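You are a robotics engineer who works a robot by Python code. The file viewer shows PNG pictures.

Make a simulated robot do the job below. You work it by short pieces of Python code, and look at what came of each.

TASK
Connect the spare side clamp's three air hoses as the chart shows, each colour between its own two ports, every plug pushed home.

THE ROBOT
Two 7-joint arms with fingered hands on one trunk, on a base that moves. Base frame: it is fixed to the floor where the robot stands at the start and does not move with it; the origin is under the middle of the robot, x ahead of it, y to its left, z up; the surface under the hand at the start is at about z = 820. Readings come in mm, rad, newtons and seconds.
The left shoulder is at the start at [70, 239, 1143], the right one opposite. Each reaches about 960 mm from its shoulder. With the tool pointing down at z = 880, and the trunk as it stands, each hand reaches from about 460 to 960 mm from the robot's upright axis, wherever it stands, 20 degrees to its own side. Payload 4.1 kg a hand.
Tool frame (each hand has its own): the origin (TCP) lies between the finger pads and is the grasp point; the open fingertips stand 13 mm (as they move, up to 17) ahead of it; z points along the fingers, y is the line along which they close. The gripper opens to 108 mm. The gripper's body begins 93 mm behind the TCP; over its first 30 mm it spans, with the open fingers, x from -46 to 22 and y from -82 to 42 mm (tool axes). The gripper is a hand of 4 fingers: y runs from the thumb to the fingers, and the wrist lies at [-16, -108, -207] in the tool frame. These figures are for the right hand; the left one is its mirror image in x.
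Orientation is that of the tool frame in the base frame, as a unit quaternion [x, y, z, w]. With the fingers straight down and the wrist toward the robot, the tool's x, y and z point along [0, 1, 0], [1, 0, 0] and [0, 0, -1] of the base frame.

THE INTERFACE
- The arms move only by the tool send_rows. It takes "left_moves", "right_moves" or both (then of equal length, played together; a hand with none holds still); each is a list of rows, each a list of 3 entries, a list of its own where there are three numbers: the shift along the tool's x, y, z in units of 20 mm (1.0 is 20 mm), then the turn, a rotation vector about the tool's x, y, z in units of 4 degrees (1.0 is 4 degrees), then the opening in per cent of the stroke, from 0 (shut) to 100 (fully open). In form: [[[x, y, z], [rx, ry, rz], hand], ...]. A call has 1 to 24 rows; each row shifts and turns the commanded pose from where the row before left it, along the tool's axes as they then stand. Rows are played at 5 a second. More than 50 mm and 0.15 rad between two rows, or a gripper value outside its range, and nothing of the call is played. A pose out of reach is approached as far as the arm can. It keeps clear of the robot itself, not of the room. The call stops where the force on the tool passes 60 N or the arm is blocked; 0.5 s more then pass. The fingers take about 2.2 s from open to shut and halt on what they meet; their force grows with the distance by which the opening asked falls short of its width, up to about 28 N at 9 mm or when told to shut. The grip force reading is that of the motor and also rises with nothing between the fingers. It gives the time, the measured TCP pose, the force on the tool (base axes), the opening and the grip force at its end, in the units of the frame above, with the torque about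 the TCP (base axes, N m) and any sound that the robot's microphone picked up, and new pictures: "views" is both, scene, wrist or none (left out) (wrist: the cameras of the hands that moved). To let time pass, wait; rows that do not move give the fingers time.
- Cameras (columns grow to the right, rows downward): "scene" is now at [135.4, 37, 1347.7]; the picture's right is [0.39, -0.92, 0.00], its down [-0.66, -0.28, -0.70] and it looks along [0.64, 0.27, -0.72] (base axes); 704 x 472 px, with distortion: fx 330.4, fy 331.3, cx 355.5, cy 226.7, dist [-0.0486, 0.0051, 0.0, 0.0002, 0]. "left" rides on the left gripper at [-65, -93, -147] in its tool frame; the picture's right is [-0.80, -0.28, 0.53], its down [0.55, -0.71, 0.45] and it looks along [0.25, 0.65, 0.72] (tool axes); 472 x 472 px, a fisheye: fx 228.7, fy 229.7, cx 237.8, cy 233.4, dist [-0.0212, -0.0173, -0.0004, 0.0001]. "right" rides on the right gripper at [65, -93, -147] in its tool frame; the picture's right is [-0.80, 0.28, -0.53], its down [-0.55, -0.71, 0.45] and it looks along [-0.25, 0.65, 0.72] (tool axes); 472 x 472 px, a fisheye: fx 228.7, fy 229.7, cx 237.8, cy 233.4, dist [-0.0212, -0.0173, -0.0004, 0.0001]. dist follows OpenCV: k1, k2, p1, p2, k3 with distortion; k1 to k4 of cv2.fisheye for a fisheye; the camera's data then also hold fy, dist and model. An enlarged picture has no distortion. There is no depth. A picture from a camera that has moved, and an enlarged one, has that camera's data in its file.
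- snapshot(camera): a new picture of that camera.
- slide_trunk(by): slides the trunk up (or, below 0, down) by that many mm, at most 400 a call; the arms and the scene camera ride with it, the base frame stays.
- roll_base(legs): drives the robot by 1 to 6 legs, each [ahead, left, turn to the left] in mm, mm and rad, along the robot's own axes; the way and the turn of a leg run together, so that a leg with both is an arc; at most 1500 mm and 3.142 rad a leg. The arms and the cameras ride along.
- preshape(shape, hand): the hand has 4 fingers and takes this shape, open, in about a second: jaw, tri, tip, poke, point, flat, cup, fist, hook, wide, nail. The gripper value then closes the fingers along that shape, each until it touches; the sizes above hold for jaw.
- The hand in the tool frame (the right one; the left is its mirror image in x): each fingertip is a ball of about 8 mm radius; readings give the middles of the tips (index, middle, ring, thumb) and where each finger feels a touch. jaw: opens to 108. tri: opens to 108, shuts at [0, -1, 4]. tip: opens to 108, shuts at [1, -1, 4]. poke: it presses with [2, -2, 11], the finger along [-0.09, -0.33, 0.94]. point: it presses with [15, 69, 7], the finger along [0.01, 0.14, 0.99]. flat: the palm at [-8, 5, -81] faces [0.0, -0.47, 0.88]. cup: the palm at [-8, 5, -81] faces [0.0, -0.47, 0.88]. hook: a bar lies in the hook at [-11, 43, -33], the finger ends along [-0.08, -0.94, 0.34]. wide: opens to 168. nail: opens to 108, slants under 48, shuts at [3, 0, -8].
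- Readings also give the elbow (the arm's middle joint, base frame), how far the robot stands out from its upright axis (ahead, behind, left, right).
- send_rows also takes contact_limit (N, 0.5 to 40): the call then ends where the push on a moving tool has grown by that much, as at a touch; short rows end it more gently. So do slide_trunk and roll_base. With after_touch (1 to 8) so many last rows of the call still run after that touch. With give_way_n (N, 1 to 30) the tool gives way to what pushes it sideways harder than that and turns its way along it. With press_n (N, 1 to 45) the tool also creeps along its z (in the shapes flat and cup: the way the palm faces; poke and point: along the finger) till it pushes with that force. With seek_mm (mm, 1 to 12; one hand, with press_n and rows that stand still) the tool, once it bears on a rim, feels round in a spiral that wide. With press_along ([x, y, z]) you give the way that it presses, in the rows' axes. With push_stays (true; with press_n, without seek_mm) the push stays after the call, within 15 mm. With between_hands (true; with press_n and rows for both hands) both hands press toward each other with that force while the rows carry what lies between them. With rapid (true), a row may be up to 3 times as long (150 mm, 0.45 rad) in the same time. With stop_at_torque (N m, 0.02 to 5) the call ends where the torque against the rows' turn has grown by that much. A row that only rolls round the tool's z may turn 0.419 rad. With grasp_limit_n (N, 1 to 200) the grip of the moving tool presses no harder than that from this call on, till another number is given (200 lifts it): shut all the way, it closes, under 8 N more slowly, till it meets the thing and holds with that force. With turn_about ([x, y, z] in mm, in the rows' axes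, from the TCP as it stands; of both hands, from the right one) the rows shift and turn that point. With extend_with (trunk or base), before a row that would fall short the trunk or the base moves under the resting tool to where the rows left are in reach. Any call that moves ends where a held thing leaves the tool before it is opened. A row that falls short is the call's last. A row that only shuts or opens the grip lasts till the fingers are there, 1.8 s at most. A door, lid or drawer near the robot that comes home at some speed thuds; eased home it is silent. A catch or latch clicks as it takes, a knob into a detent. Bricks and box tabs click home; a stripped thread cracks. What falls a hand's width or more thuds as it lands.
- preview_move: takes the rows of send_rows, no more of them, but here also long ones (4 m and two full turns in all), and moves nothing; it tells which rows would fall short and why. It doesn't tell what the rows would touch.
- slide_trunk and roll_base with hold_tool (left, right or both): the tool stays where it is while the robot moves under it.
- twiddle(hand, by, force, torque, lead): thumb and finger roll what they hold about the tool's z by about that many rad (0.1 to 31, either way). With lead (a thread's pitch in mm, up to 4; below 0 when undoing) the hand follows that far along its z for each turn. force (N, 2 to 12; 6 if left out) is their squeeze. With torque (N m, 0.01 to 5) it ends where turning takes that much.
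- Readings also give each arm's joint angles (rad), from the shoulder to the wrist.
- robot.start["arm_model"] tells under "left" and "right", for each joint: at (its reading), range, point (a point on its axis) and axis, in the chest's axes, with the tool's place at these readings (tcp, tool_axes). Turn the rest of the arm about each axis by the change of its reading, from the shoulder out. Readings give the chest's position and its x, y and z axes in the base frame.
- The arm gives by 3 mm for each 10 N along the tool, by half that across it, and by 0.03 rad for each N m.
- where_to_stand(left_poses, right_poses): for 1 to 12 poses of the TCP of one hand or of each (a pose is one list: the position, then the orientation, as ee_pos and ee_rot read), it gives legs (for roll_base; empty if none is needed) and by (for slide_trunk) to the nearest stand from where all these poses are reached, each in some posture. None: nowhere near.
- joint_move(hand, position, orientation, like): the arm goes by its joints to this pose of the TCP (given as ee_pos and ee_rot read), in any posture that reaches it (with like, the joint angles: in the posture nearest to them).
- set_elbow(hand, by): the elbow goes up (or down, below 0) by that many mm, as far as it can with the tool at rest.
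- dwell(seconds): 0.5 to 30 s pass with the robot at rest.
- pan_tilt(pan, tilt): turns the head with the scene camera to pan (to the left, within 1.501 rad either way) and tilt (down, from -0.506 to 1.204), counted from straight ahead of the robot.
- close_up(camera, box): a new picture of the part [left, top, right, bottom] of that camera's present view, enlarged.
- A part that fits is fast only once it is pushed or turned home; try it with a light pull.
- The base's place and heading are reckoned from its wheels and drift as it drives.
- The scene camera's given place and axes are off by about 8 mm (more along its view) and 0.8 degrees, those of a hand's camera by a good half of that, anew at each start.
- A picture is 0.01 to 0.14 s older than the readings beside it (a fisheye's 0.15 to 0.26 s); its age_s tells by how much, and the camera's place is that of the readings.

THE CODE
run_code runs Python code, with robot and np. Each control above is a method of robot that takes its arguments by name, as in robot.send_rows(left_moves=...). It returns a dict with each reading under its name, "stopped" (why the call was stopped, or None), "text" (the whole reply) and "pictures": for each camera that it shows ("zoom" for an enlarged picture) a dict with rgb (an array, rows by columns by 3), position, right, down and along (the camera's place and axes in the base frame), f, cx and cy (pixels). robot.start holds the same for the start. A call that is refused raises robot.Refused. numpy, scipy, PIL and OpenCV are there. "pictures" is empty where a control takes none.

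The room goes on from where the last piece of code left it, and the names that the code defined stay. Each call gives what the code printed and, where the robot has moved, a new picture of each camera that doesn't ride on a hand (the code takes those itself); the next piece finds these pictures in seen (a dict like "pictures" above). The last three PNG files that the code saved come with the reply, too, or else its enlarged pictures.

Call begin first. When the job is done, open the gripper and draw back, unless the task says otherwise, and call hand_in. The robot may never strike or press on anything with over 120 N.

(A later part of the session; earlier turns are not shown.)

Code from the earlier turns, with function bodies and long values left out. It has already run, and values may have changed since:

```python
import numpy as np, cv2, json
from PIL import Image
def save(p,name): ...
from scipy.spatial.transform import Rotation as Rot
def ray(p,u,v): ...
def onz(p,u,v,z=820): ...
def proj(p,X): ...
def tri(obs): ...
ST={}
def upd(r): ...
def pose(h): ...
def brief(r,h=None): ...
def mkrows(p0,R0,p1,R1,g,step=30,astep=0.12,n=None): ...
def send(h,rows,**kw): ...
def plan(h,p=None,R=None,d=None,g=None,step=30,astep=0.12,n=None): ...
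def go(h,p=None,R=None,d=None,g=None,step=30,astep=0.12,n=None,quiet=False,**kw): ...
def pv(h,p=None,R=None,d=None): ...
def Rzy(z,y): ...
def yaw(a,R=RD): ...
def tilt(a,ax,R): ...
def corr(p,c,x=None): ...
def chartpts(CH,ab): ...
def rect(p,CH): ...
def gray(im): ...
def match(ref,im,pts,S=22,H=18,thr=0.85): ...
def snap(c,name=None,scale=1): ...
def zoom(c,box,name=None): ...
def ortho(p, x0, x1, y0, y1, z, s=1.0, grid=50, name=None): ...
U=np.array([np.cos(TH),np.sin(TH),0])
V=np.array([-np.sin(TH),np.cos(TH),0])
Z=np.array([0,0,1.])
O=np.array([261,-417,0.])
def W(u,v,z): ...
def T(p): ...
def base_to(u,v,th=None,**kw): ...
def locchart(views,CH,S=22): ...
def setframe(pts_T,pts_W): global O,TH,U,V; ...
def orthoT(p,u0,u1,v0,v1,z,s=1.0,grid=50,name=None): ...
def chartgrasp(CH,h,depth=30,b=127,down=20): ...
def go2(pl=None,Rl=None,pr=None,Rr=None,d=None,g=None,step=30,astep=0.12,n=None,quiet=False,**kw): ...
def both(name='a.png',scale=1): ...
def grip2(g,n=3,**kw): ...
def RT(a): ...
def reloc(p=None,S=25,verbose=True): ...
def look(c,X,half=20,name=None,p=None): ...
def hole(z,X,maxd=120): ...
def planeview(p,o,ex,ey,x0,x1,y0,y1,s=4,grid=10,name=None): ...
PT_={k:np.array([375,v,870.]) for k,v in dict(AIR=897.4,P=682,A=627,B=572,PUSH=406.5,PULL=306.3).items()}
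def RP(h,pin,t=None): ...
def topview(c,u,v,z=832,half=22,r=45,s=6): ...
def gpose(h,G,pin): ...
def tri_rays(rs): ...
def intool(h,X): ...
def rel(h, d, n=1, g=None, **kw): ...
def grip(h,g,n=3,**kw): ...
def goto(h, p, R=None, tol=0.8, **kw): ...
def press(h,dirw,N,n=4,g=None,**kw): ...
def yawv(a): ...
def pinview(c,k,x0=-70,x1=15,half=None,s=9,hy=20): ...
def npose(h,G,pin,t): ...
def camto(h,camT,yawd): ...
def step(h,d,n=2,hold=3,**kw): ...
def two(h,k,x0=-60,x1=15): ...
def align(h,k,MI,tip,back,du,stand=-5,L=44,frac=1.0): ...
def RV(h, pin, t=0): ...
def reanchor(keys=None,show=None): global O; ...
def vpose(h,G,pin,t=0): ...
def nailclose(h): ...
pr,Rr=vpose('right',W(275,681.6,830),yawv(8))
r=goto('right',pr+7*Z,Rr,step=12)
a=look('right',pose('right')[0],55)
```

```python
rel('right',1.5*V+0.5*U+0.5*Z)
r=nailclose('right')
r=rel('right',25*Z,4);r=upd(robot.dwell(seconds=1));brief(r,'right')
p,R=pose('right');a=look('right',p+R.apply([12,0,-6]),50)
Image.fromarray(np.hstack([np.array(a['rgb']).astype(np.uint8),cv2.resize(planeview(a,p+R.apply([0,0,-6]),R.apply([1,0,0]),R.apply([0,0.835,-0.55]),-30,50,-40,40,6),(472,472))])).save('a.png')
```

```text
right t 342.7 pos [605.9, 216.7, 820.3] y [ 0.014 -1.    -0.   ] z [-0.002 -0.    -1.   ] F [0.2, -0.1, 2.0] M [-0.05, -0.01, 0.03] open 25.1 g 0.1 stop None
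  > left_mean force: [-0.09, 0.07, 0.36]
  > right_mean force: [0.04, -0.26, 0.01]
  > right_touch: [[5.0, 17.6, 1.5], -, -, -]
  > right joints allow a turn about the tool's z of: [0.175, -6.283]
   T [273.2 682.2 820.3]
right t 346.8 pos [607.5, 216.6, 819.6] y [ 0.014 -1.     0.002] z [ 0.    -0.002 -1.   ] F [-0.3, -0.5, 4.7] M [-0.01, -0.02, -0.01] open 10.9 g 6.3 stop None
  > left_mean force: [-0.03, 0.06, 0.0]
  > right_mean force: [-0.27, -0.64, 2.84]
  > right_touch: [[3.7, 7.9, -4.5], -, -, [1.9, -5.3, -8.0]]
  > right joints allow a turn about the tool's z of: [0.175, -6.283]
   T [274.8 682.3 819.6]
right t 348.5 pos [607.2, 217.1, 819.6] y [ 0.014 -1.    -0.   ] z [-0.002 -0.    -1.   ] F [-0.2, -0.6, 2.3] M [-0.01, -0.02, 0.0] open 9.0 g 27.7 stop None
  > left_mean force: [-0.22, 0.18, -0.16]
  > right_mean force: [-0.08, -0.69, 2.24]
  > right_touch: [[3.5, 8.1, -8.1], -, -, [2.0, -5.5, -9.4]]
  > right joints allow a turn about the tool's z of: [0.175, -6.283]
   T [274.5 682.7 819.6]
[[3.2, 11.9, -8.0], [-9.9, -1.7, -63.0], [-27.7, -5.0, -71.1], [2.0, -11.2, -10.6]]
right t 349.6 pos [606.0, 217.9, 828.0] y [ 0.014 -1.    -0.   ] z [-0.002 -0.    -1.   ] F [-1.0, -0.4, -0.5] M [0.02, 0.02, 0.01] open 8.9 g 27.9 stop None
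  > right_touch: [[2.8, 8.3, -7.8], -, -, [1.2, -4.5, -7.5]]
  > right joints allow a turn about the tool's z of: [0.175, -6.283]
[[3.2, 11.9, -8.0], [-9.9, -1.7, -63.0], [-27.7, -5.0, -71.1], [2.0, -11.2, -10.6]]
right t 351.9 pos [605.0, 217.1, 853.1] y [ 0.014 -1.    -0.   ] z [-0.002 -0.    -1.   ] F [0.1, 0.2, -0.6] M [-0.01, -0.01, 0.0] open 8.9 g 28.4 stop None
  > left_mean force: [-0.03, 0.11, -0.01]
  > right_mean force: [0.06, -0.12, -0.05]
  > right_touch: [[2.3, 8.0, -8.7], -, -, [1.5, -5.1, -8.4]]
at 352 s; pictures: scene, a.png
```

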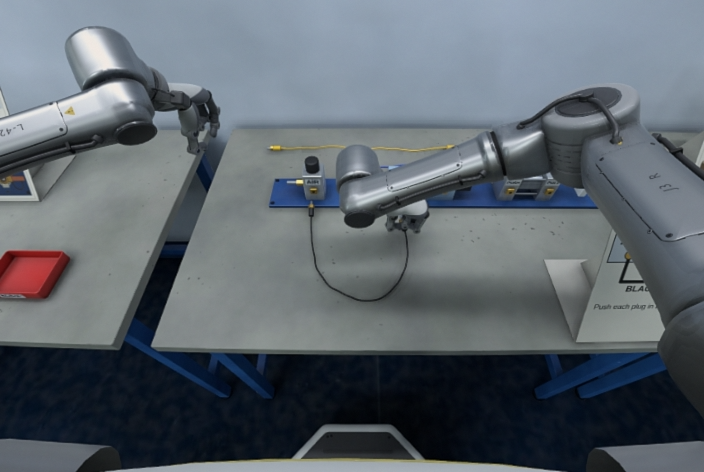

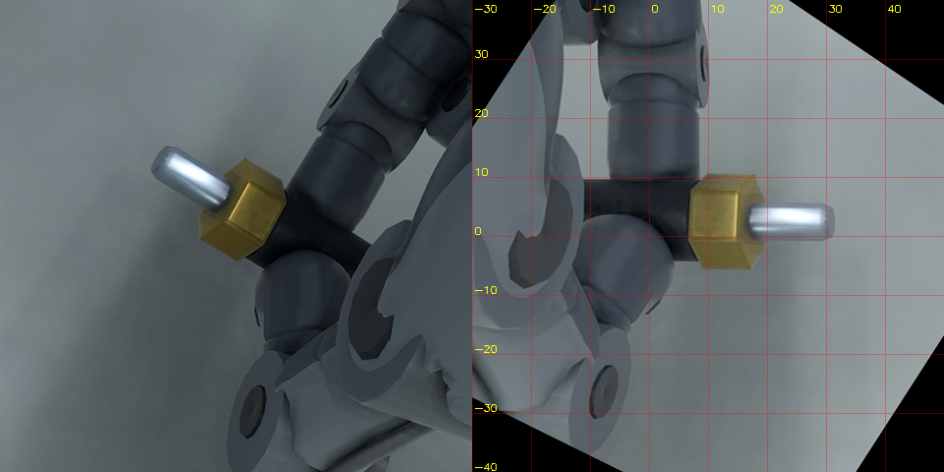

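```python
TIP={'right':np.array([31.5,1.5,-8.4])}
def ipose(h,k,stand,roll=15):
    R=Rot.from_rotvec(U*np.radians(roll)*(1 if h=='right' else -1))*RV(h,U)
    return W(*PT_[k])+stand*U-R.apply(TIP[h]),R
p,R=ipose('right','P',-14);print(T(p+R.apply([65,-93,-147])),T(p+R.apply([-16,-108,-207])))
pv('right',p,R)
goto('right',p-30*U,R,step=10,astep=0.05);r=goto('right',p,R,step=8,contact_limit=3);print(r['right_joint angles'],T(r['right_elbow']))
Rv=Rot.from_rotvec(np.radians(-20)*np.cross(Z,yawv(-60)))*RT(-60)
go('left',W(290,960,980),Rv,quiet=True);go('left',W(300,930,890),Rv,quiet=True);robot.dwell(seconds=0.7)
MI=two('right','P')
```

```text
[ 394.5  737.4 1028.3] [ 313.5  736.4 1090.2]
every row is in reach
right fingertips at the last pose, as now bent (base frame): [[665.0, 199.0, 868.0], [653.0, 200.0, 924.0], [635.0, 203.0, 933.0], [666.0, 220.0, 875.0]]
[1.321, 0.552, -1.609, 1.557, 1.307, -1.552, 2.902] [ 132.9  467.5 1218.4]
view left cam [ 173.7 1017.1  995.9] e(v,z) [-0.352  0.936]
view right cam [ 395.5  739.5 1028.1] e(v,z) [-0.94   0.342]
[327.8 685.6 862.8] 28.3 8.4 [[3.8, 7.7, -8.0], None, None, [1.4, -5.1, -8.3]]
at 360 s; pictures: scene, a.png
```

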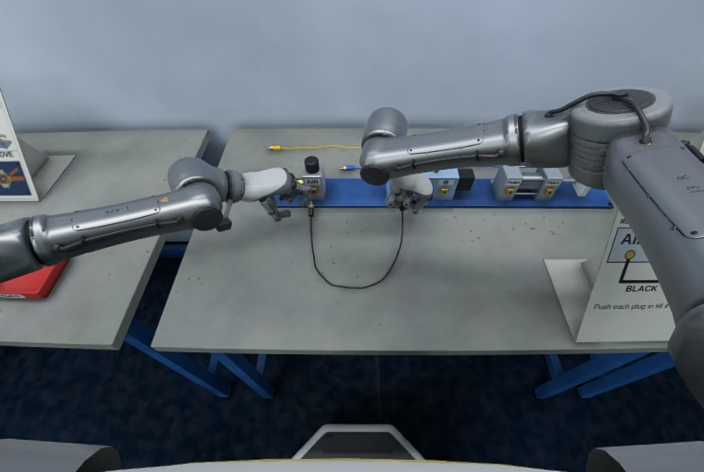

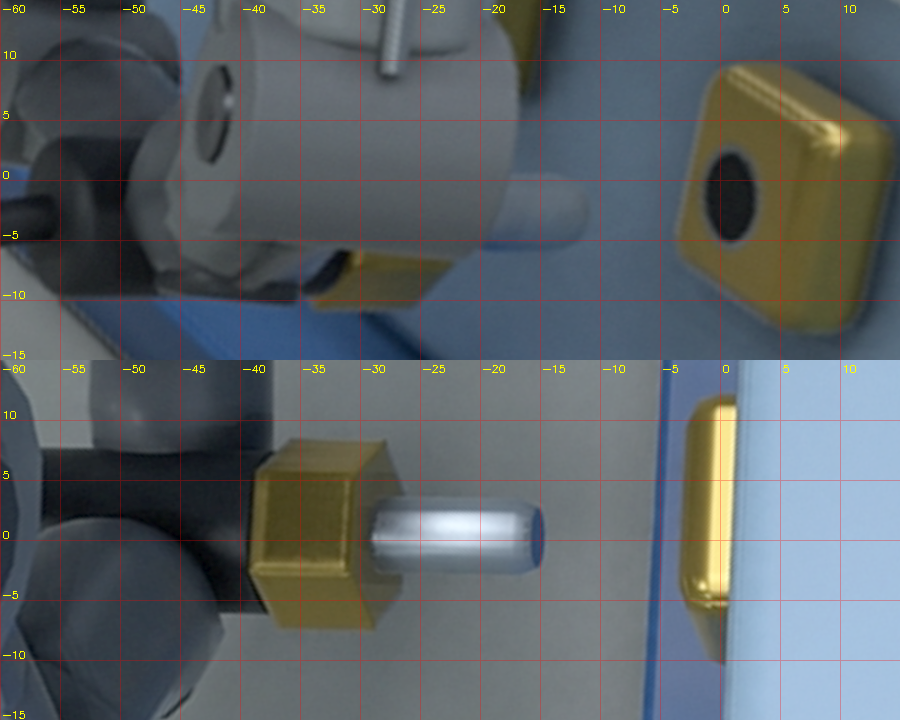

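```python
step('right',9*U+0.5*V+1.5*Z,4)
i0,_=pinview('left','P',-60,15,s=12,hy=15)
for i in range(9):
    r,F=step('right',1.5*U)
    if r['stopped'] or np.linalg.norm(F)>3.5: break
i1,_=pinview('left','P',-60,15,s=12,hy=15);i3,_=pinview('right','P',-60,15,s=12,hy=15)
Image.fromarray(np.vstack([i0,i1,i3])).save('a.png')
```

```text
[337.6 685.8 864.1] F [-0.  -0.2 -0.3] open 8.4 g 27.8 [[3.5, 8.5, -8.3], None, None, [2.0, -4.9, -8.3]] None []
view left cam [ 173.7 1017.1  995.9] e(v,z) [-0.352  0.936]
[339.8 687.8 864.9] F [-0.3  0.  -0.3] open 8.4 g 28.3 [[2.4, 8.0, -7.4], None, None, [2.2, -4.7, -8.0]] None []
[340.5 688.7 863.9] F [ 0.  -0.2 -0.2] open 8.3 g 28.4 [[2.8, 8.0, -8.6], None, None, [1.9, -4.4, -8.0]] None []
[341.6 687.9 863. ] F [-0.7 -0.3 -0.2] open 8.0 g 27.8 [[2.8, 8.1, -7.8], None, None, [2.6, -5.1, -7.7]] None []
[344.3 686.3 863.1] F [-0.8 -1.4 -0.1] open 8.4 g 28.0 [[3.1, 7.7, -8.0], None, None, [1.1, -5.0, -8.1]] None []
[343.9 685.9 864. ] F [-2.3 -1.1 -0.5] open 8.4 g 28.3 [[2.6, 7.9, -7.8], None, None, [1.1, -5.2, -8.2]] None []
[344.6 686.1 863.7] F [-2.9 -1.2 -0.4] open 8.4 g 27.6 [[3.0, 8.4, -7.8], None, None, [1.3, -5.1, -8.4]] None []
[346.2 687.  863.2] F [-3.5 -1.7  0.1] open 8.4 g 28.3 [[3.2, 7.8, -8.2], None, None, [0.8, -4.3, -7.7]] None []
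view left cam [ 173.6 1016.9  996.1] e(v,z) [-0.352  0.936]
view right cam [ 414.3  740.4 1028.3] e(v,z) [-0.938  0.346]
at 373 s; pictures: scene, a.png
```

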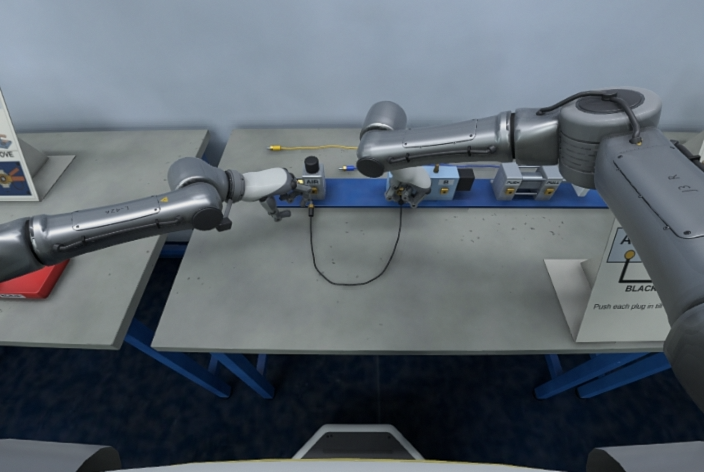

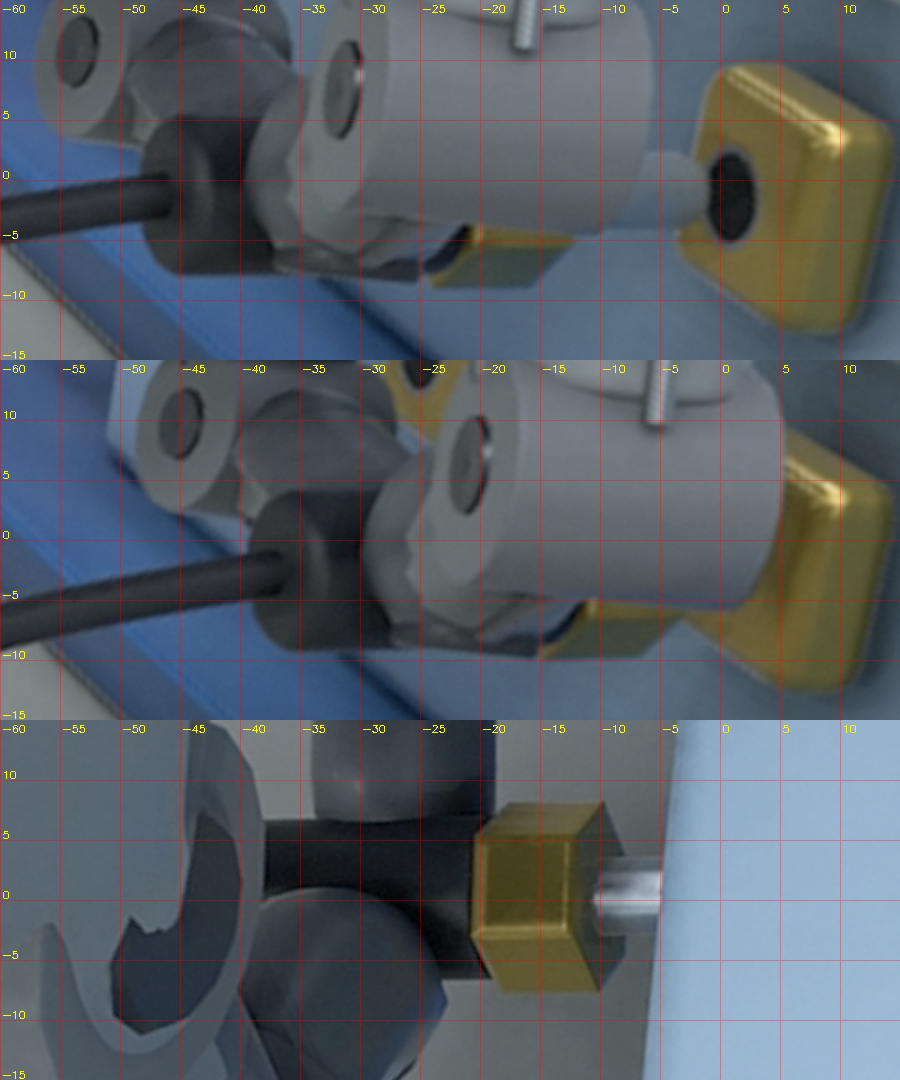

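```python
for i in range(10):
    r,F=step('right',1.5*U+V*np.clip(F[1]*0.15,-0.4,0.4)+Z*np.clip(F[2]*0.15,-0.4,0.4))
    if r['stopped'] or np.linalg.norm(F)>16 or 'click' in r['text']: break
brief(r,'right')
i1,_=pinview('left','P',-60,15,s=12,hy=15);i3,_=pinview('right','P',-60,15,s=12,hy=15)
Image.fromarray(np.vstack([i1,i3])).save('a.png')
```

```text
[346.4 686.4 863.9] F [-3.7 -1.5 -0.5] open 8.4 g 27.9 [[3.1, 8.7, -8.4], None, None, [1.0, -6.0, -8.5]] None []
[349.2 685.5 864.3] F [-5.8 -1.1  0.2] open 8.4 g 28.1 [[3.5, 8.3, -8.0], None, None, [1.0, -5.2, -8.9]] None []
[349.1 686.2 863.8] F [-8.6 -0.8  0.1] open 8.4 g 28.2 [[2.8, 8.0, -8.8], None, None, [1.0, -4.9, -7.9]] None []
[350.2 687.1 863.5] F [-11.7  -1.2   0.7] open 8.4 g 27.4 [[2.5, 7.9, -8.5], None, None, [1.1, -5.5, -8.3]] None []
[351.2 686.4 862.7] F [-14.   -1.3   1.4] open 8.5 g 27.9 [[3.0, 8.1, -7.3], None, None, [0.9, -4.9, -8.0]] None []
[353.1 686.6 864.7] F [-9.8 -0.1  1.2] open 8.6 g 28.3 [[2.9, 8.3, -8.3], None, None, [1.0, -4.7, -7.6]] None []
[355.2 687.3 864. ] F [-12.6  -0.5   1.8] open 8.7 g 27.9 [[3.0, 8.3, -8.3], None, None, [1.4, -4.8, -8.1]] None ['heard: snap']
[355.6 687.2 864.4] F [-15.6   0.5   2.1] open 8.9 g 28.2 [[2.8, 7.4, -7.8], None, None, [1.7, -4.1, -8.2]] None []
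[354.8 687.  864.1] F [-18.4  -0.3   2.4] open 8.9 g 27.7 [[3.2, 8.1, -7.7], None, None, [1.9, -5.6, -7.7]] None []
right t 386.3 pos [687.4, 211.5, 864.1] y [-0.121 -0.959 -0.256] z [ 0.032  0.254 -0.967] F [-19.7, 1.5, 2.6] M [0.0, -0.11, -0.11] open 8.9 g 27.7 stop None
  > left_mean force: [0.07, 0.2, 0.11]
  > right_mean force: [-18.33, 1.99, 2.35]
  > right_touch: [[3.2, 8.1, -7.7], -, -, [1.9, -5.6, -7.7]]
  > right joints allow a turn about the tool's z of: [0.524, -3.84]
view left cam [ 171.6 1015.5  997.2] e(v,z) [-0.356  0.934]
view right cam [ 422.9  740.4 1028.2] e(v,z) [-0.938  0.346]
at 386 s; pictures: scene, a.png
```

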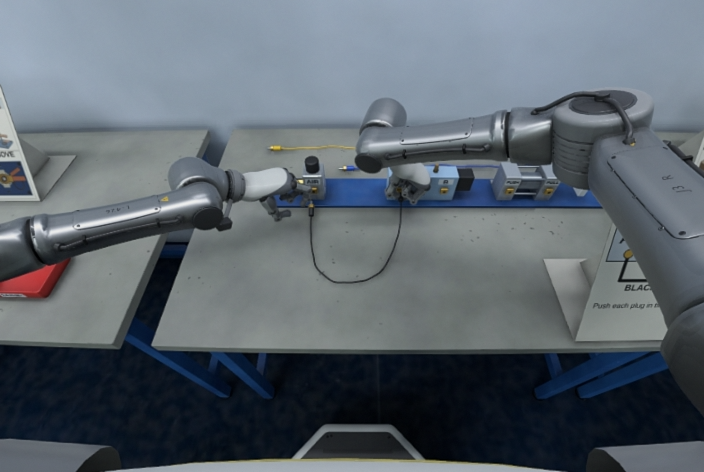

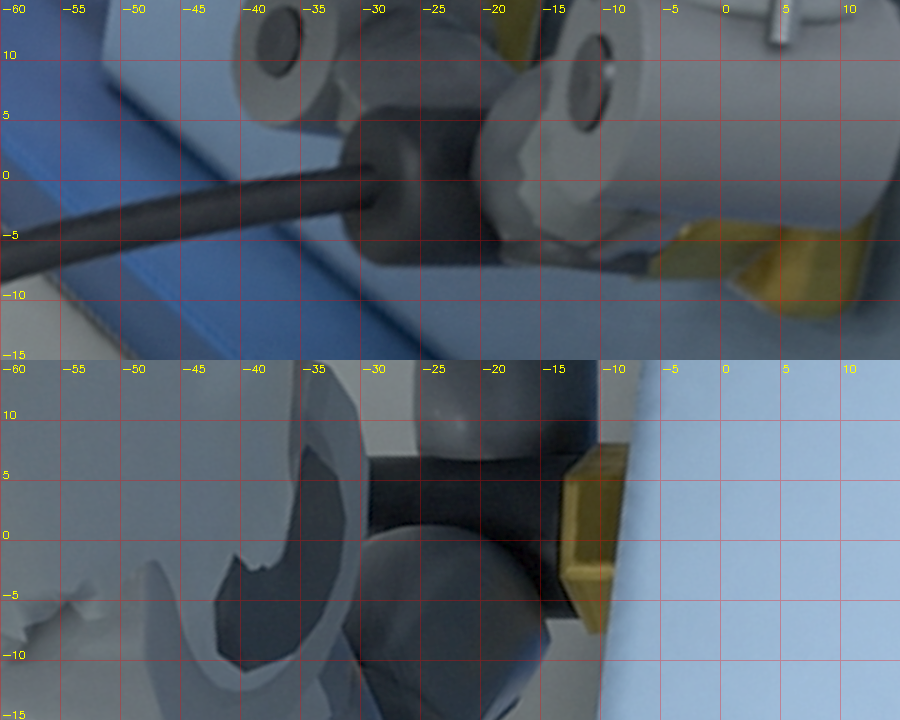

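```python
def pulltest(h,F,N=3.5):
    d=min(0,F[0])/2.6
    r,F=step(h,d*U,3)
    for i in range(8):
        if F[0]>N: break
        r,F=step(h,-1.0*U)
    r,F=step(h,max(0,F[0])/2.6*U)
    return r,F
r,F=pulltest('right',F)
grip('right',24,3)
go('right',d=-12*U+45*Z,step=8,contact_limit=3)
robot.dwell(seconds=0.5)
i1,_=pinview('left','P',-60,15,s=12,hy=15)
Image.fromarray(i1).save('a.png')
```

```text
[354.8 686.5 864.5] F [-2.2  1.4  0.5] open 8.2 g 27.6 [[3.4, 8.3, -7.3], None, None, [1.2, -5.3, -7.7]] None []
[354.5 686.6 864.6] F [1.9 0.8 0. ] open 8.2 g 27.5 [[2.8, 8.2, -7.4], None, None, [1.2, -4.8, -8.0]] None []
[354.4 686.4 864.6] F [ 3.   1.2 -0.1] open 8.2 g 27.7 [[3.3, 7.9, -8.5], None, None, [2.3, -5.1, -7.9]] None []
[353.3 685.1 865.6] F [ 8.1  0.7 -0.5] open 8.2 g 28.3 [[2.9, 7.3, -7.6], None, None, [0.1, -4.8, -7.6]] None []
[353.7 685.  865.6] F [ 0.9  0.9 -0.3] open 8.1 g 28.2 [[2.8, 7.7, -8.5], None, None, [1.0, -4.2, -8.1]] None []
right t 395.6 pos [686.2, 209.5, 865.7] y [-0.119 -0.959 -0.256] z [ 0.032  0.254 -0.967] F [0.0, 0.4, 0.3] M [0.0, -0.04, 0.0] open 25.5 g 0.1 stop None
  > left_mean force: [0.16, 0.24, -0.04]
  > right_mean force: [0.02, 0.13, -0.09]
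  > right joints allow a turn about the tool's z of: [0.524, -4.014]
right t 397.9 pos [674.3, 211.9, 910.1] y [-0.118 -0.959 -0.256] z [ 0.034  0.254 -0.967] F [0.0, 0.3, 0.4] M [0.01, -0.01, -0.03] open 25.5 g 0.0 stop None
  > right joints allow a turn about the tool's z of: [0.349, -6.283]
view left cam [ 173.7 1015.3  995.6] e(v,z) [-0.353  0.936]
at 398 s; pictures: scene, a.png
```

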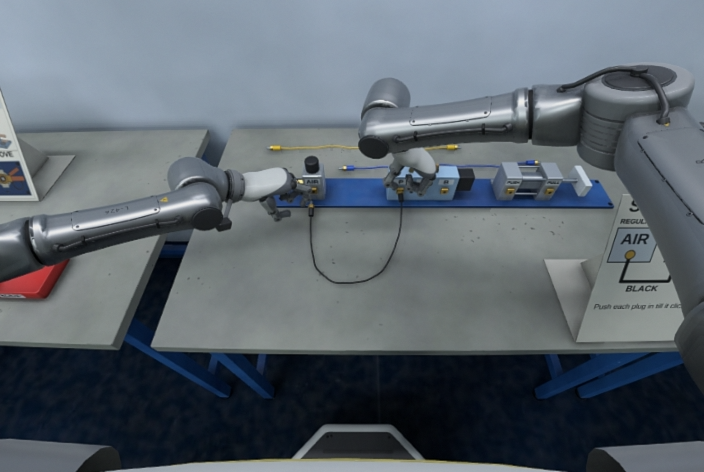

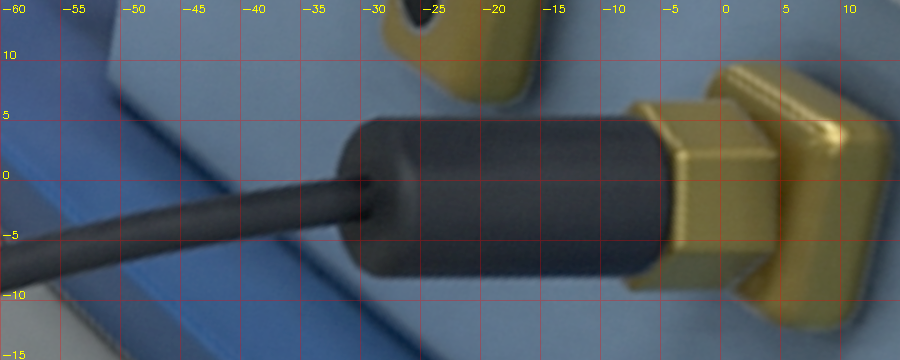

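```python
go('right',W(300,660,990),quiet=True)
go('right',W(260,560,1000),RT(-30),quiet=True);go('right',W(280,560,990),RT(50),quiet=True)
go('left',W(260,1000,990),RT(-40),quiet=True)
robot.dwell(seconds=0.6)
X=W(350,905,833)
zr=look('right',X,22);zl=look('left',X,35);zs=look('scene',X,18)
print(T(zr['position']),T(zl['position']))
Image.fromarray(np.vstack([planeview(zr,W(0,905,0),U,Z,310,390,815,855,10,5),planeview(zl,W(0,905,0),U,Z,310,390,815,855,10,5)])).save('a.png')
Image.fromarray(planeview(zs,W(0,0,830),-V,U,-935,-875,310,390,8,5)).save('b.png')
```

```text
[ 168.3  529.3 1136.5] [ 145.3 1010.2 1134.4]
at 407 s; pictures: scene, a.png, b.png
```

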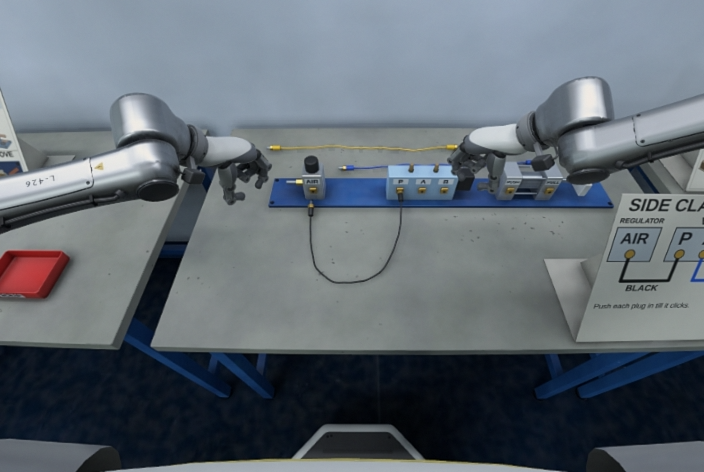

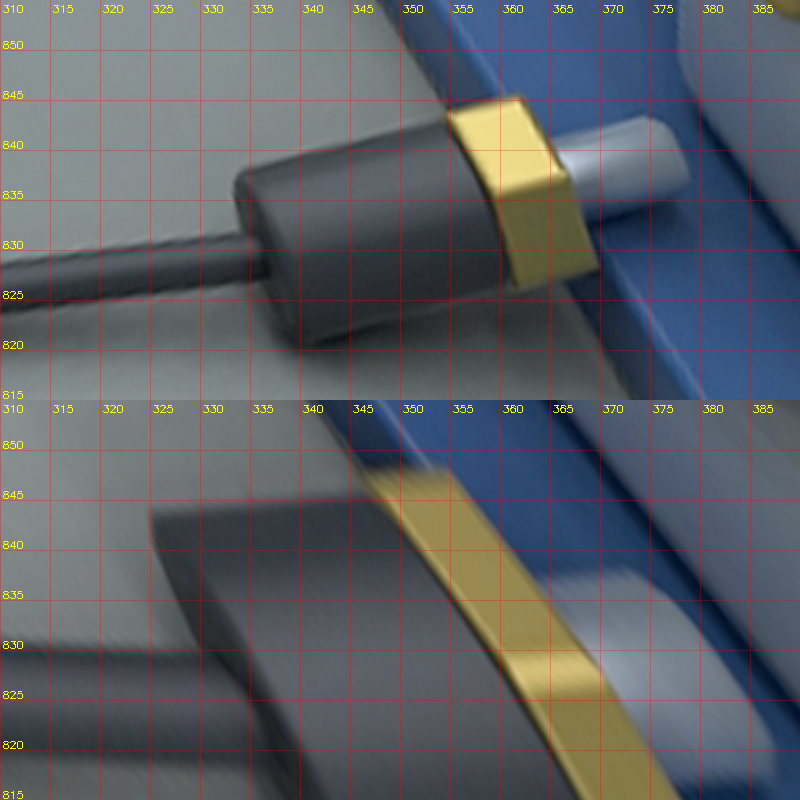

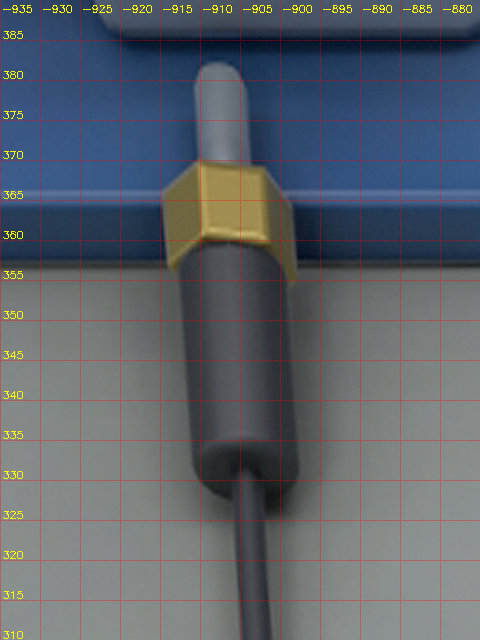

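```python
pin=yawv(4.5)*np.cos(np.radians(9))+Z*np.sin(np.radians(9))
pl,Rl=vpose('left',W(345,904.4,830.6),pin)
go('right',W(260,520,1010),RT(30),quiet=True)
go('left',W(260,940,1020),RT(20),quiet=True)
pv('left',pl+90*Z-25*U,Rl)
r=goto('left',pl+90*Z-25*U,Rl);print(r['left_joint angles'],T(r['left_elbow']))
r=goto('left',pl+40*Z-3*U,Rl,step=12,contact_limit=3)
r=goto('left',pl+7*Z,Rl,step=8,contact_limit=3);print(r['left_joint angles'],T(r['left_elbow']),T(r['left_ee_pos']),T(pl))
robot.dwell(seconds=0.5)
def pickview(h,G,name='a.png'):
    a=look(h,pose(h)[0],55);g=T(G)
    Image.fromarray(np.hstack([np.array(a['rgb']).astype(np.uint8),cv2.resize(planeview(a,W(0,0,g[2]),-V,U,-g[1]-40,-g[1]+40,g[0]-40,g[0]+40,6),(472,472))])).save(name)
pickview('left',W(345,904.4,830.6))
```

```text
every row is in reach
left fingertips at the last pose, as now bent (base frame): [[683.0, 452.0, 920.0], [664.0, 429.0, 962.0], [645.0, 427.0, 968.0], [679.0, 410.0, 922.0]]
[1.196, 0.478, -1.391, 1.627, 1.031, -2.019, 3.026] [ 121.6 1097.5 1168.6]
[1.136, 0.356, -1.477, 1.337, 0.941, -1.852, 2.965] [ 113.1 1061.5 1130.8] [346.2 903.8 830.6] [345.5 904.4 822.6]
at 421 s; pictures: scene, a.png
```

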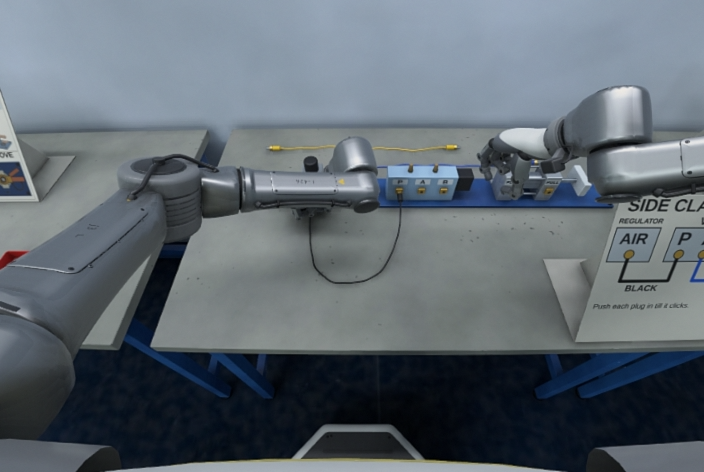

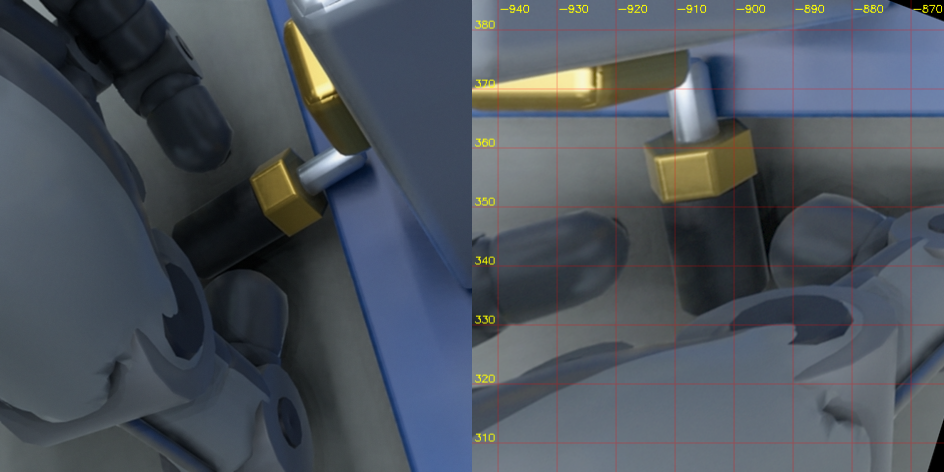

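```python
rel('left',-1.5*U-0.5*V)
r=nailclose('left')
r=rel('left',-40*U+10*Z,6);r=rel('left',15*Z,3);r=upd(robot.dwell(seconds=1));brief(r,'left')
def handview(h,name='a.png'):
    s=1 if h=='right' else -1
    p,R=pose(h);a=look(h,p+R.apply([12*s,0,-6]),50)
    planeview(a,p+R.apply([0,0,-8.3]),R.apply([s,0,0]),R.apply([0,0.83,-0.557]),-20,45,-20,20,12,5,name)
handview('left')
```

```text
left t 423.4 pos [702.4, 428.4, 821.2] y [0.038 0.999 0.003] z [ 0.161 -0.003 -0.987] F [-0.1, -0.8, 0.3] M [-0.01, -0.02, 0.01] open 25.9 g 0.0 stop None
  > left_mean force: [-0.13, -0.2, 0.14]
  > right_mean force: [0.13, 0.06, -0.09]
  > left joints allow a turn about the tool's z of: [6.283, -0.349]
   T [343.  904.1 821.2]
left t 424.9 pos [702.8, 428.6, 820.7] y [0.038 0.999 0.003] z [ 0.161 -0.003 -0.987] F [0.2, 0.5, 2.8] M [0.08, -0.01, -0.02] open 26.5 g 0.1 stop None
  > left_mean force: [-0.13, 0.28, 2.36]
  > left_touch: [[2.9, 16.8, 0.1], -, -, -]
  > right_mean force: [0.25, -0.18, -0.09]
  > left joints allow a turn about the tool's z of: [6.283, -0.349]
   T [343.4 904.4 820.7]
left t 427.3 pos [702.5, 428.8, 819.9] y [0.038 0.999 0.003] z [ 0.161 -0.003 -0.987] F [0.2, 0.1, 3.5] M [0.01, 0.02, 0.05] open 11.1 g 6.2 stop None
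  > left_mean force: [-0.04, 0.4, 2.3]
  > left_touch: [[-0.5, 6.6, -7.0], -, -, [-0.7, -6.0, -7.5]]
  > right_mean force: [-0.13, -0.12, -0.17]
  > left joints allow a turn about the tool's z of: [6.283, -0.349]
   T [343.1 904.5 819.9]
left t 429.0 pos [702.3, 428.7, 819.8] y [0.038 0.999 0.003] z [ 0.161 -0.003 -0.987] F [-0.9, 0.6, 2.4] M [0.02, 0.02, -0.02] open 9.5 g 22.3 stop None
  > left_mean force: [0.32, -0.13, 1.84]
  > left_touch: [[-2.9, 6.5, -7.4], -, -, [-1.7, -6.4, -10.9]]
  > right_mean force: [0.12, 0.11, -0.24]
  > left joints allow a turn about the tool's z of: [6.283, -0.349]
   T [342.9 904.4 819.8]
[[-4.0, 11.0, -7.9], [8.7, -1.9, -63.4], [26.8, -3.9, -71.0], [-2.5, -12.3, -9.6]]
left t 430.2 pos [702.5, 427.0, 827.8] y [0.038 0.999 0.003] z [ 0.161 -0.003 -0.987] F [-0.9, 0.0, 0.3] M [0.02, -0.01, 0.01] open 8.9 g 12.7 stop None
  > left_touch: [[-2.3, 7.1, -9.2], -, -, [-2.5, -6.1, -11.0]]
  > left joints allow a turn about the tool's z of: [6.283, -0.175]
[[-3.1, 11.9, -7.9], [8.7, -1.9, -63.4], [26.8, -3.9, -71.0], [-2.5, -12.3, -9.6]]
left t 434.2 pos [663.6, 433.1, 851.3] y [0.038 0.999 0.003] z [ 0.161 -0.003 -0.987] F [0.6, 0.3, -0.4] M [0.02, -0.01, -0.03] open 9.0 g 11.8 stop None
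  > left_mean force: [0.13, 0.14, 0.1]
  > left_touch: [[-2.0, 7.7, -10.9], -, -, [-2.1, -6.4, -10.6]]
  > right_mean force: [0.13, -0.17, 0.23]
at 434 s; pictures: scene, a.png
```

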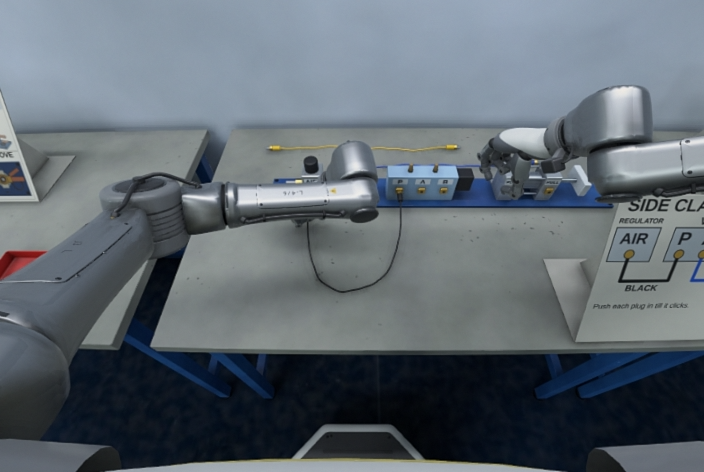

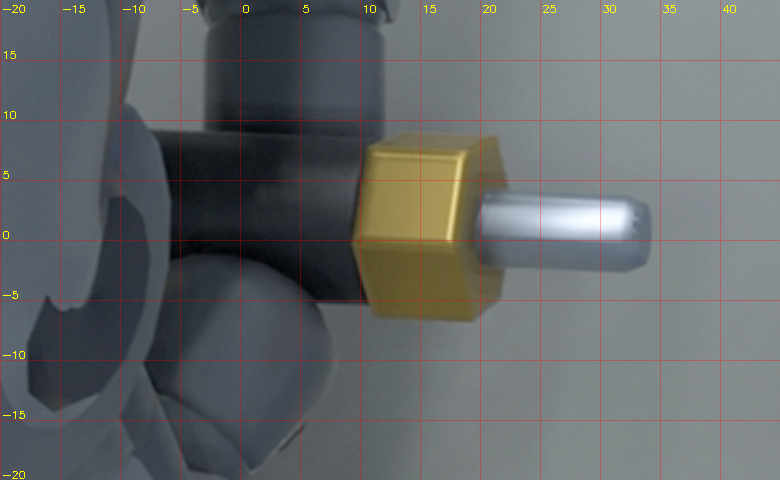

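```python
TIP['left']=np.array([-33.5,0,-9.2])
p,R=ipose('left','AIR',-14);print(T(p+R.apply([-65,-93,-147])))
goto('left',p-15*U,R,step=10,astep=0.05);r=goto('left',p,R,step=8,contact_limit=3);print(r['left_joint angles'],T(r['left_elbow']))
Rv=Rot.from_rotvec(np.radians(-20)*np.cross(Z,yawv(60)))*RT(60)
go('right',W(290,600,980),Rv,quiet=True);go('right',W(295,625,920),Rv,quiet=True);robot.dwell(seconds=0.6)
MI=two('left','AIR')
```

```text
[ 392.5  843.2 1027.2]
[1.052, 0.482, -1.22, 1.524, 1.0, -1.84, 2.756] [  97.9 1119.4 1126.2]
view right cam [ 166.9  538.5 1024.2] e(v,z) [0.395 0.919]
view left cam [ 392.5  839.6 1029. ] e(v,z) [0.94  0.342]
[326.2 895.  862.2] 12.6 9.8 [[-2.2, 7.1, -10.0], None, None, [-2.1, -6.3, -11.2]]
at 441 s; pictures: scene, a.png
```

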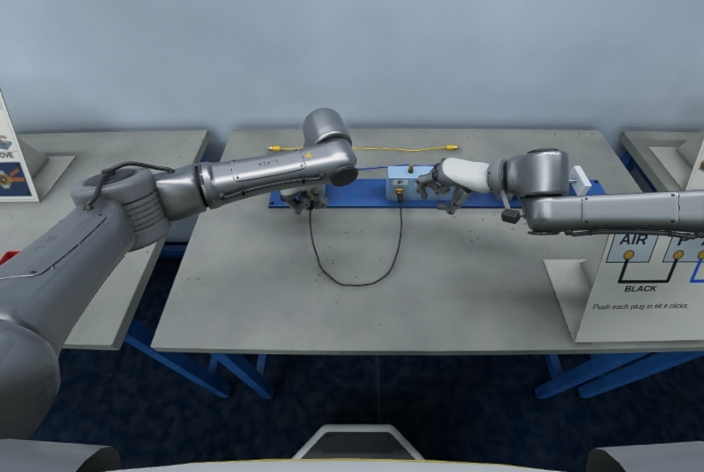

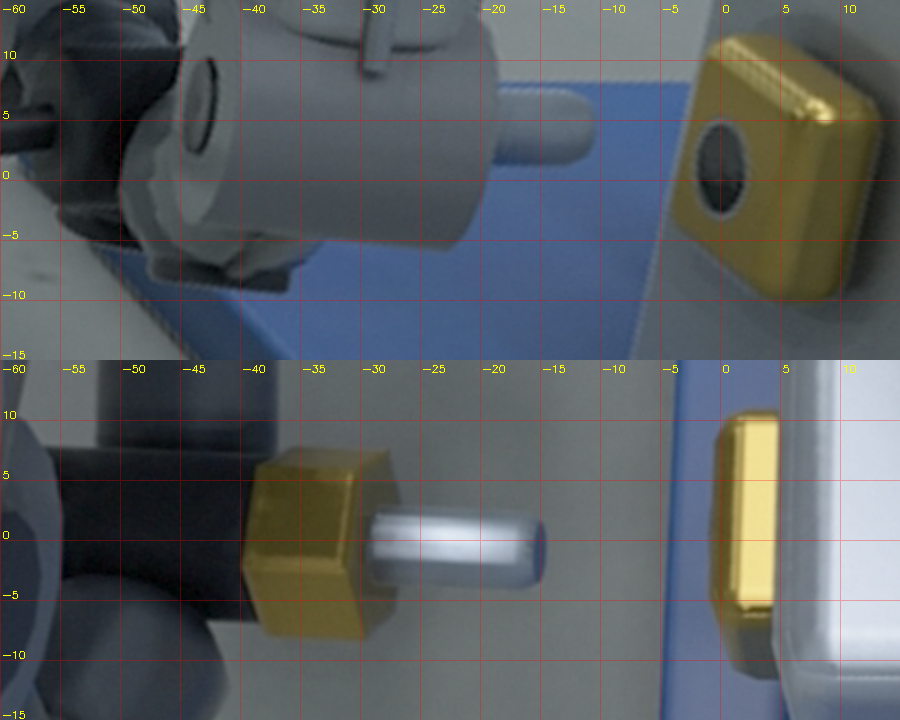

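```python
r=align('left','AIR',MI,(3.5,-0.35),(3.5,1.55),-15,stand=-12)
MI=two('left','AIR')
```

```text
tip dv,dz [-2.1  4.7] yaw,pitch [-3.1  1.3]
tip in tool [-33.8  -2.9 -12.1] axis in tool [-0.998 -0.06  -0.007]
view right cam [ 166.9  538.5 1024.3] e(v,z) [0.395 0.919]
view left cam [ 401.3  844.9 1023.6] e(v,z) [0.946 0.324]
[330.3 895.1 859.2] 12.8 9.2 [[-2.0, 6.7, -9.8], None, None, [-1.8, -7.0, -10.3]]
at 443 s; pictures: scene, a.png
```

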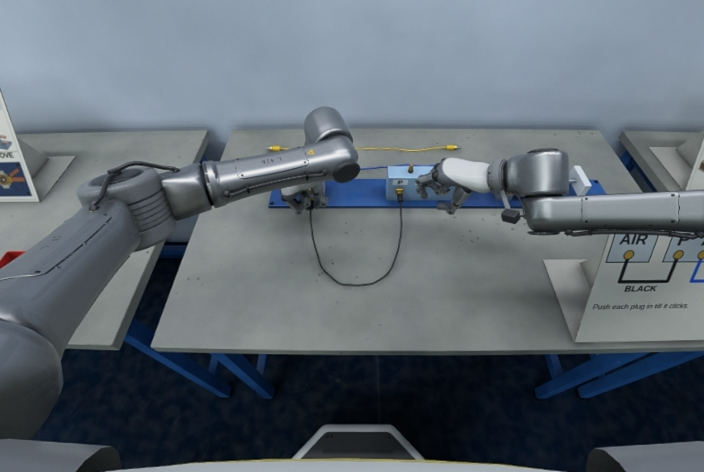

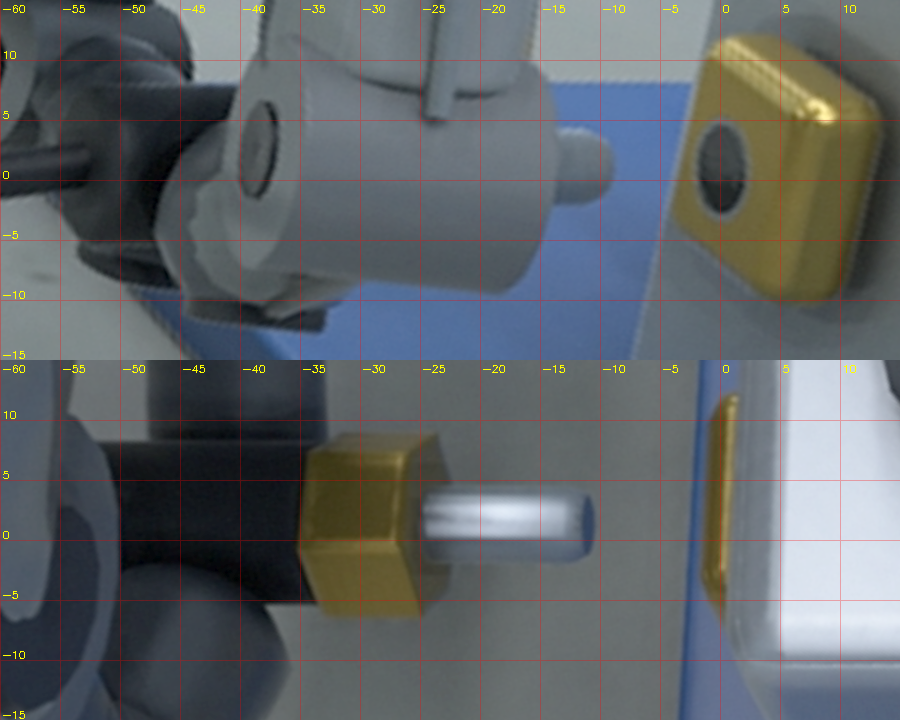

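```python
def feed(h,k,Fmax=3.5,n=12,ds=1.5):
    F=np.zeros(3)
    for i in range(n):
        r,F=step(h,ds*U+V*np.clip(F[1]*0.15,-0.4,0.4)+Z*np.clip(F[2]*0.15,-0.4,0.4))
        if r['stopped'] or np.linalg.norm(F)>Fmax: break
    return r,F
step('left',7*U-0.5*V,4)
r,F=feed('left','AIR',3.2)
MI=two('left','AIR')
```

```text
[336.7 894.4 859.1] F [-0.1 -0.1 -0.2] open 10.2 g 12.8 [[-2.0, 7.2, -9.9], None, None, [-2.0, -6.5, -11.2]] None []
[338.1 894.9 860.1] F [-0.3  0.2 -0.2] open 9.8 g 13.0 [[-1.6, 6.6, -10.2], None, None, [-2.7, -6.2, -10.7]] None []
[338.2 895.5 859.1] F [0.2 0.2 0. ] open 9.8 g 13.2 [[-2.5, 6.7, -9.4], None, None, [-2.3, -6.8, -11.4]] None []
[341.3 894.2 859.1] F [ 0.3  0.1 -0.2] open 9.8 g 12.5 [[-2.3, 7.4, -10.5], None, None, [-1.9, -5.0, -10.9]] None []
[341.8 894.9 858.4] F [-0.1  0.2 -0.4] open 9.7 g 12.7 [[-2.3, 6.7, -10.3], None, None, [-2.7, -6.3, -11.2]] None []
[343.1 894.8 859.3] F [-2.1 -0.1 -0.7] open 9.0 g 19.3 [[-4.0, 7.1, -10.3], None, None, [-2.1, -6.7, -10.7]] None []
[343.8 895.5 858.6] F [-3.3 -0.4 -0.5] open 9.5 g 27.7 [[-2.5, 5.9, -10.7], None, None, [-2.1, -6.2, -11.4]] None []
view right cam [ 166.7  538.5 1024.4] e(v,z) [0.395 0.919]
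view left cam [ 415.5  843.7 1023.4] e(v,z) [0.944 0.331]
[343.8 895.5 858.6] 27.7 9.5 [[-2.5, 5.9, -10.7], None, None, [-2.1, -6.2, -11.4]]
at 454 s; pictures: scene, a.png
```

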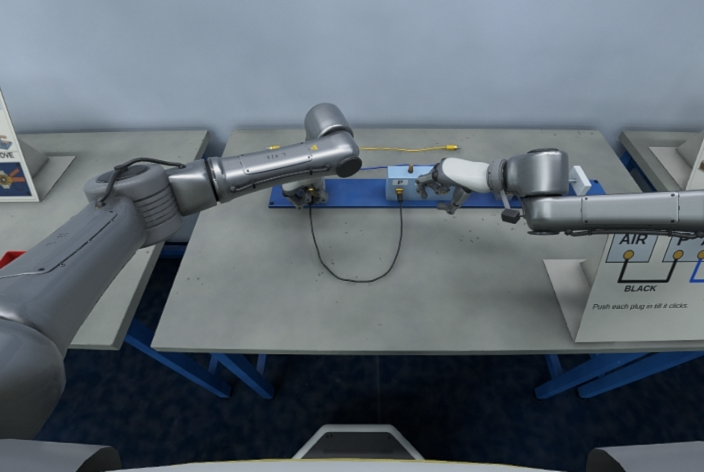

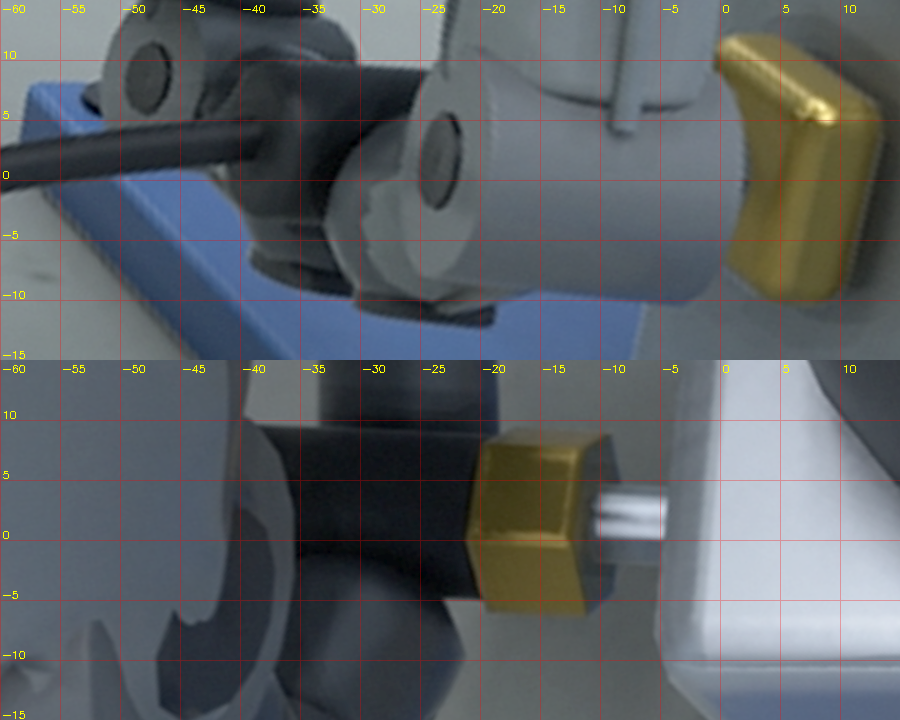

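```python
def pushhome(h,F,n=12,Fmax=19):
    snapped=False
    for i in range(n):
        r,F=step(h,1.5*U+V*np.clip(F[1]*0.15,-0.4,0.4)+Z*np.clip(F[2]*0.15,-0.4,0.4))
        if 'heard' in r['text']: snapped=True
        if r['stopped'] or np.linalg.norm(F)>(14 if snapped else Fmax): break
    print('snapped',snapped);return r,F,snapped
r,F=step('left',-1.0*Z+0.5*U)
r,F,sn_=pushhome('left',F)
MI=two('left','AIR')
```

```text
[343.1 895.7 857.6] F [-4.3 -0.1 -0.7] open 9.6 g 28.1 [[-3.3, 6.7, -11.5], None, None, [-2.3, -5.8, -12.0]] None []
[346.6 894.6 857.9] F [-3.1 -0.4 -0.5] open 9.4 g 27.9 [[-3.0, 6.0, -10.8], None, None, [-2.5, -6.7, -11.8]] None []
[346.9 894.8 856.4] F [-5.2 -0.3 -0.7] open 9.4 g 28.6 [[-2.6, 6.0, -10.3], None, None, [-2.2, -6.0, -12.1]] None []
[347.5 895.1 858.3] F [-7.7  0.1 -0.9] open 9.2 g 28.1 [[-2.7, 6.1, -10.9], None, None, [-1.8, -6.3, -12.2]] None []
[348.6 895.6 857.5] F [-9.4 -0.3 -1. ] open 9.1 g 28.0 [[-2.5, 6.3, -11.4], None, None, [-1.9, -5.1, -11.0]] None []
[350.  895.1 857. ] F [-11.   -0.3  -1.2] open 8.8 g 28.2 [[-3.3, 6.0, -11.0], None, None, [-1.4, -6.0, -10.7]] None []
[350.7 895.2 856.1] F [-12.9  -0.3  -1.1] open 8.9 g 28.0 [[-2.3, 6.1, -11.0], None, None, [-1.5, -5.6, -11.1]] None []
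[352.9 894.6 855.6] F [-9.1 -1.  -1.2] open 8.8 g 28.1 [[-2.7, 6.2, -11.2], None, None, [-2.1, -5.8, -12.2]] None ['heard: snap']
[354.3 894.9 856. ] F [-10.4  -0.5  -1.6] open 8.7 g 27.9 [[-3.1, 5.6, -11.2], None, None, [-2.1, -6.4, -12.1]] None []
[354.7 894.9 855.7] F [-12.8  -1.3  -1.4] open 8.7 g 27.9 [[-2.8, 6.6, -11.0], None, None, [-1.8, -6.0, -11.5]] None []
[357.  892.8 852. ] F [ -6.   -5.1 -10.1] open 0.0 g 28.7 None None []
[358.4 892.9 852. ] F [-5.8 -3.2 -6.5] open 0.0 g 27.6 None None []
[360.9 893.3 852.1] F [-7.8 -2.4 -7.2] open 0.0 g 27.9 None None []
snapped True
view right cam [ 166.8  538.4 1024.3] e(v,z) [0.395 0.919]
view left cam [ 431.1  841.3 1016.6] e(v,z) [0.934 0.358]
[360.9 893.3 852.1] 27.9 0.0 [[-2.8, 6.6, -11.0], None, None, [-1.8, -6.0, -11.5]]
at 473 s; pictures: scene, a.png
```

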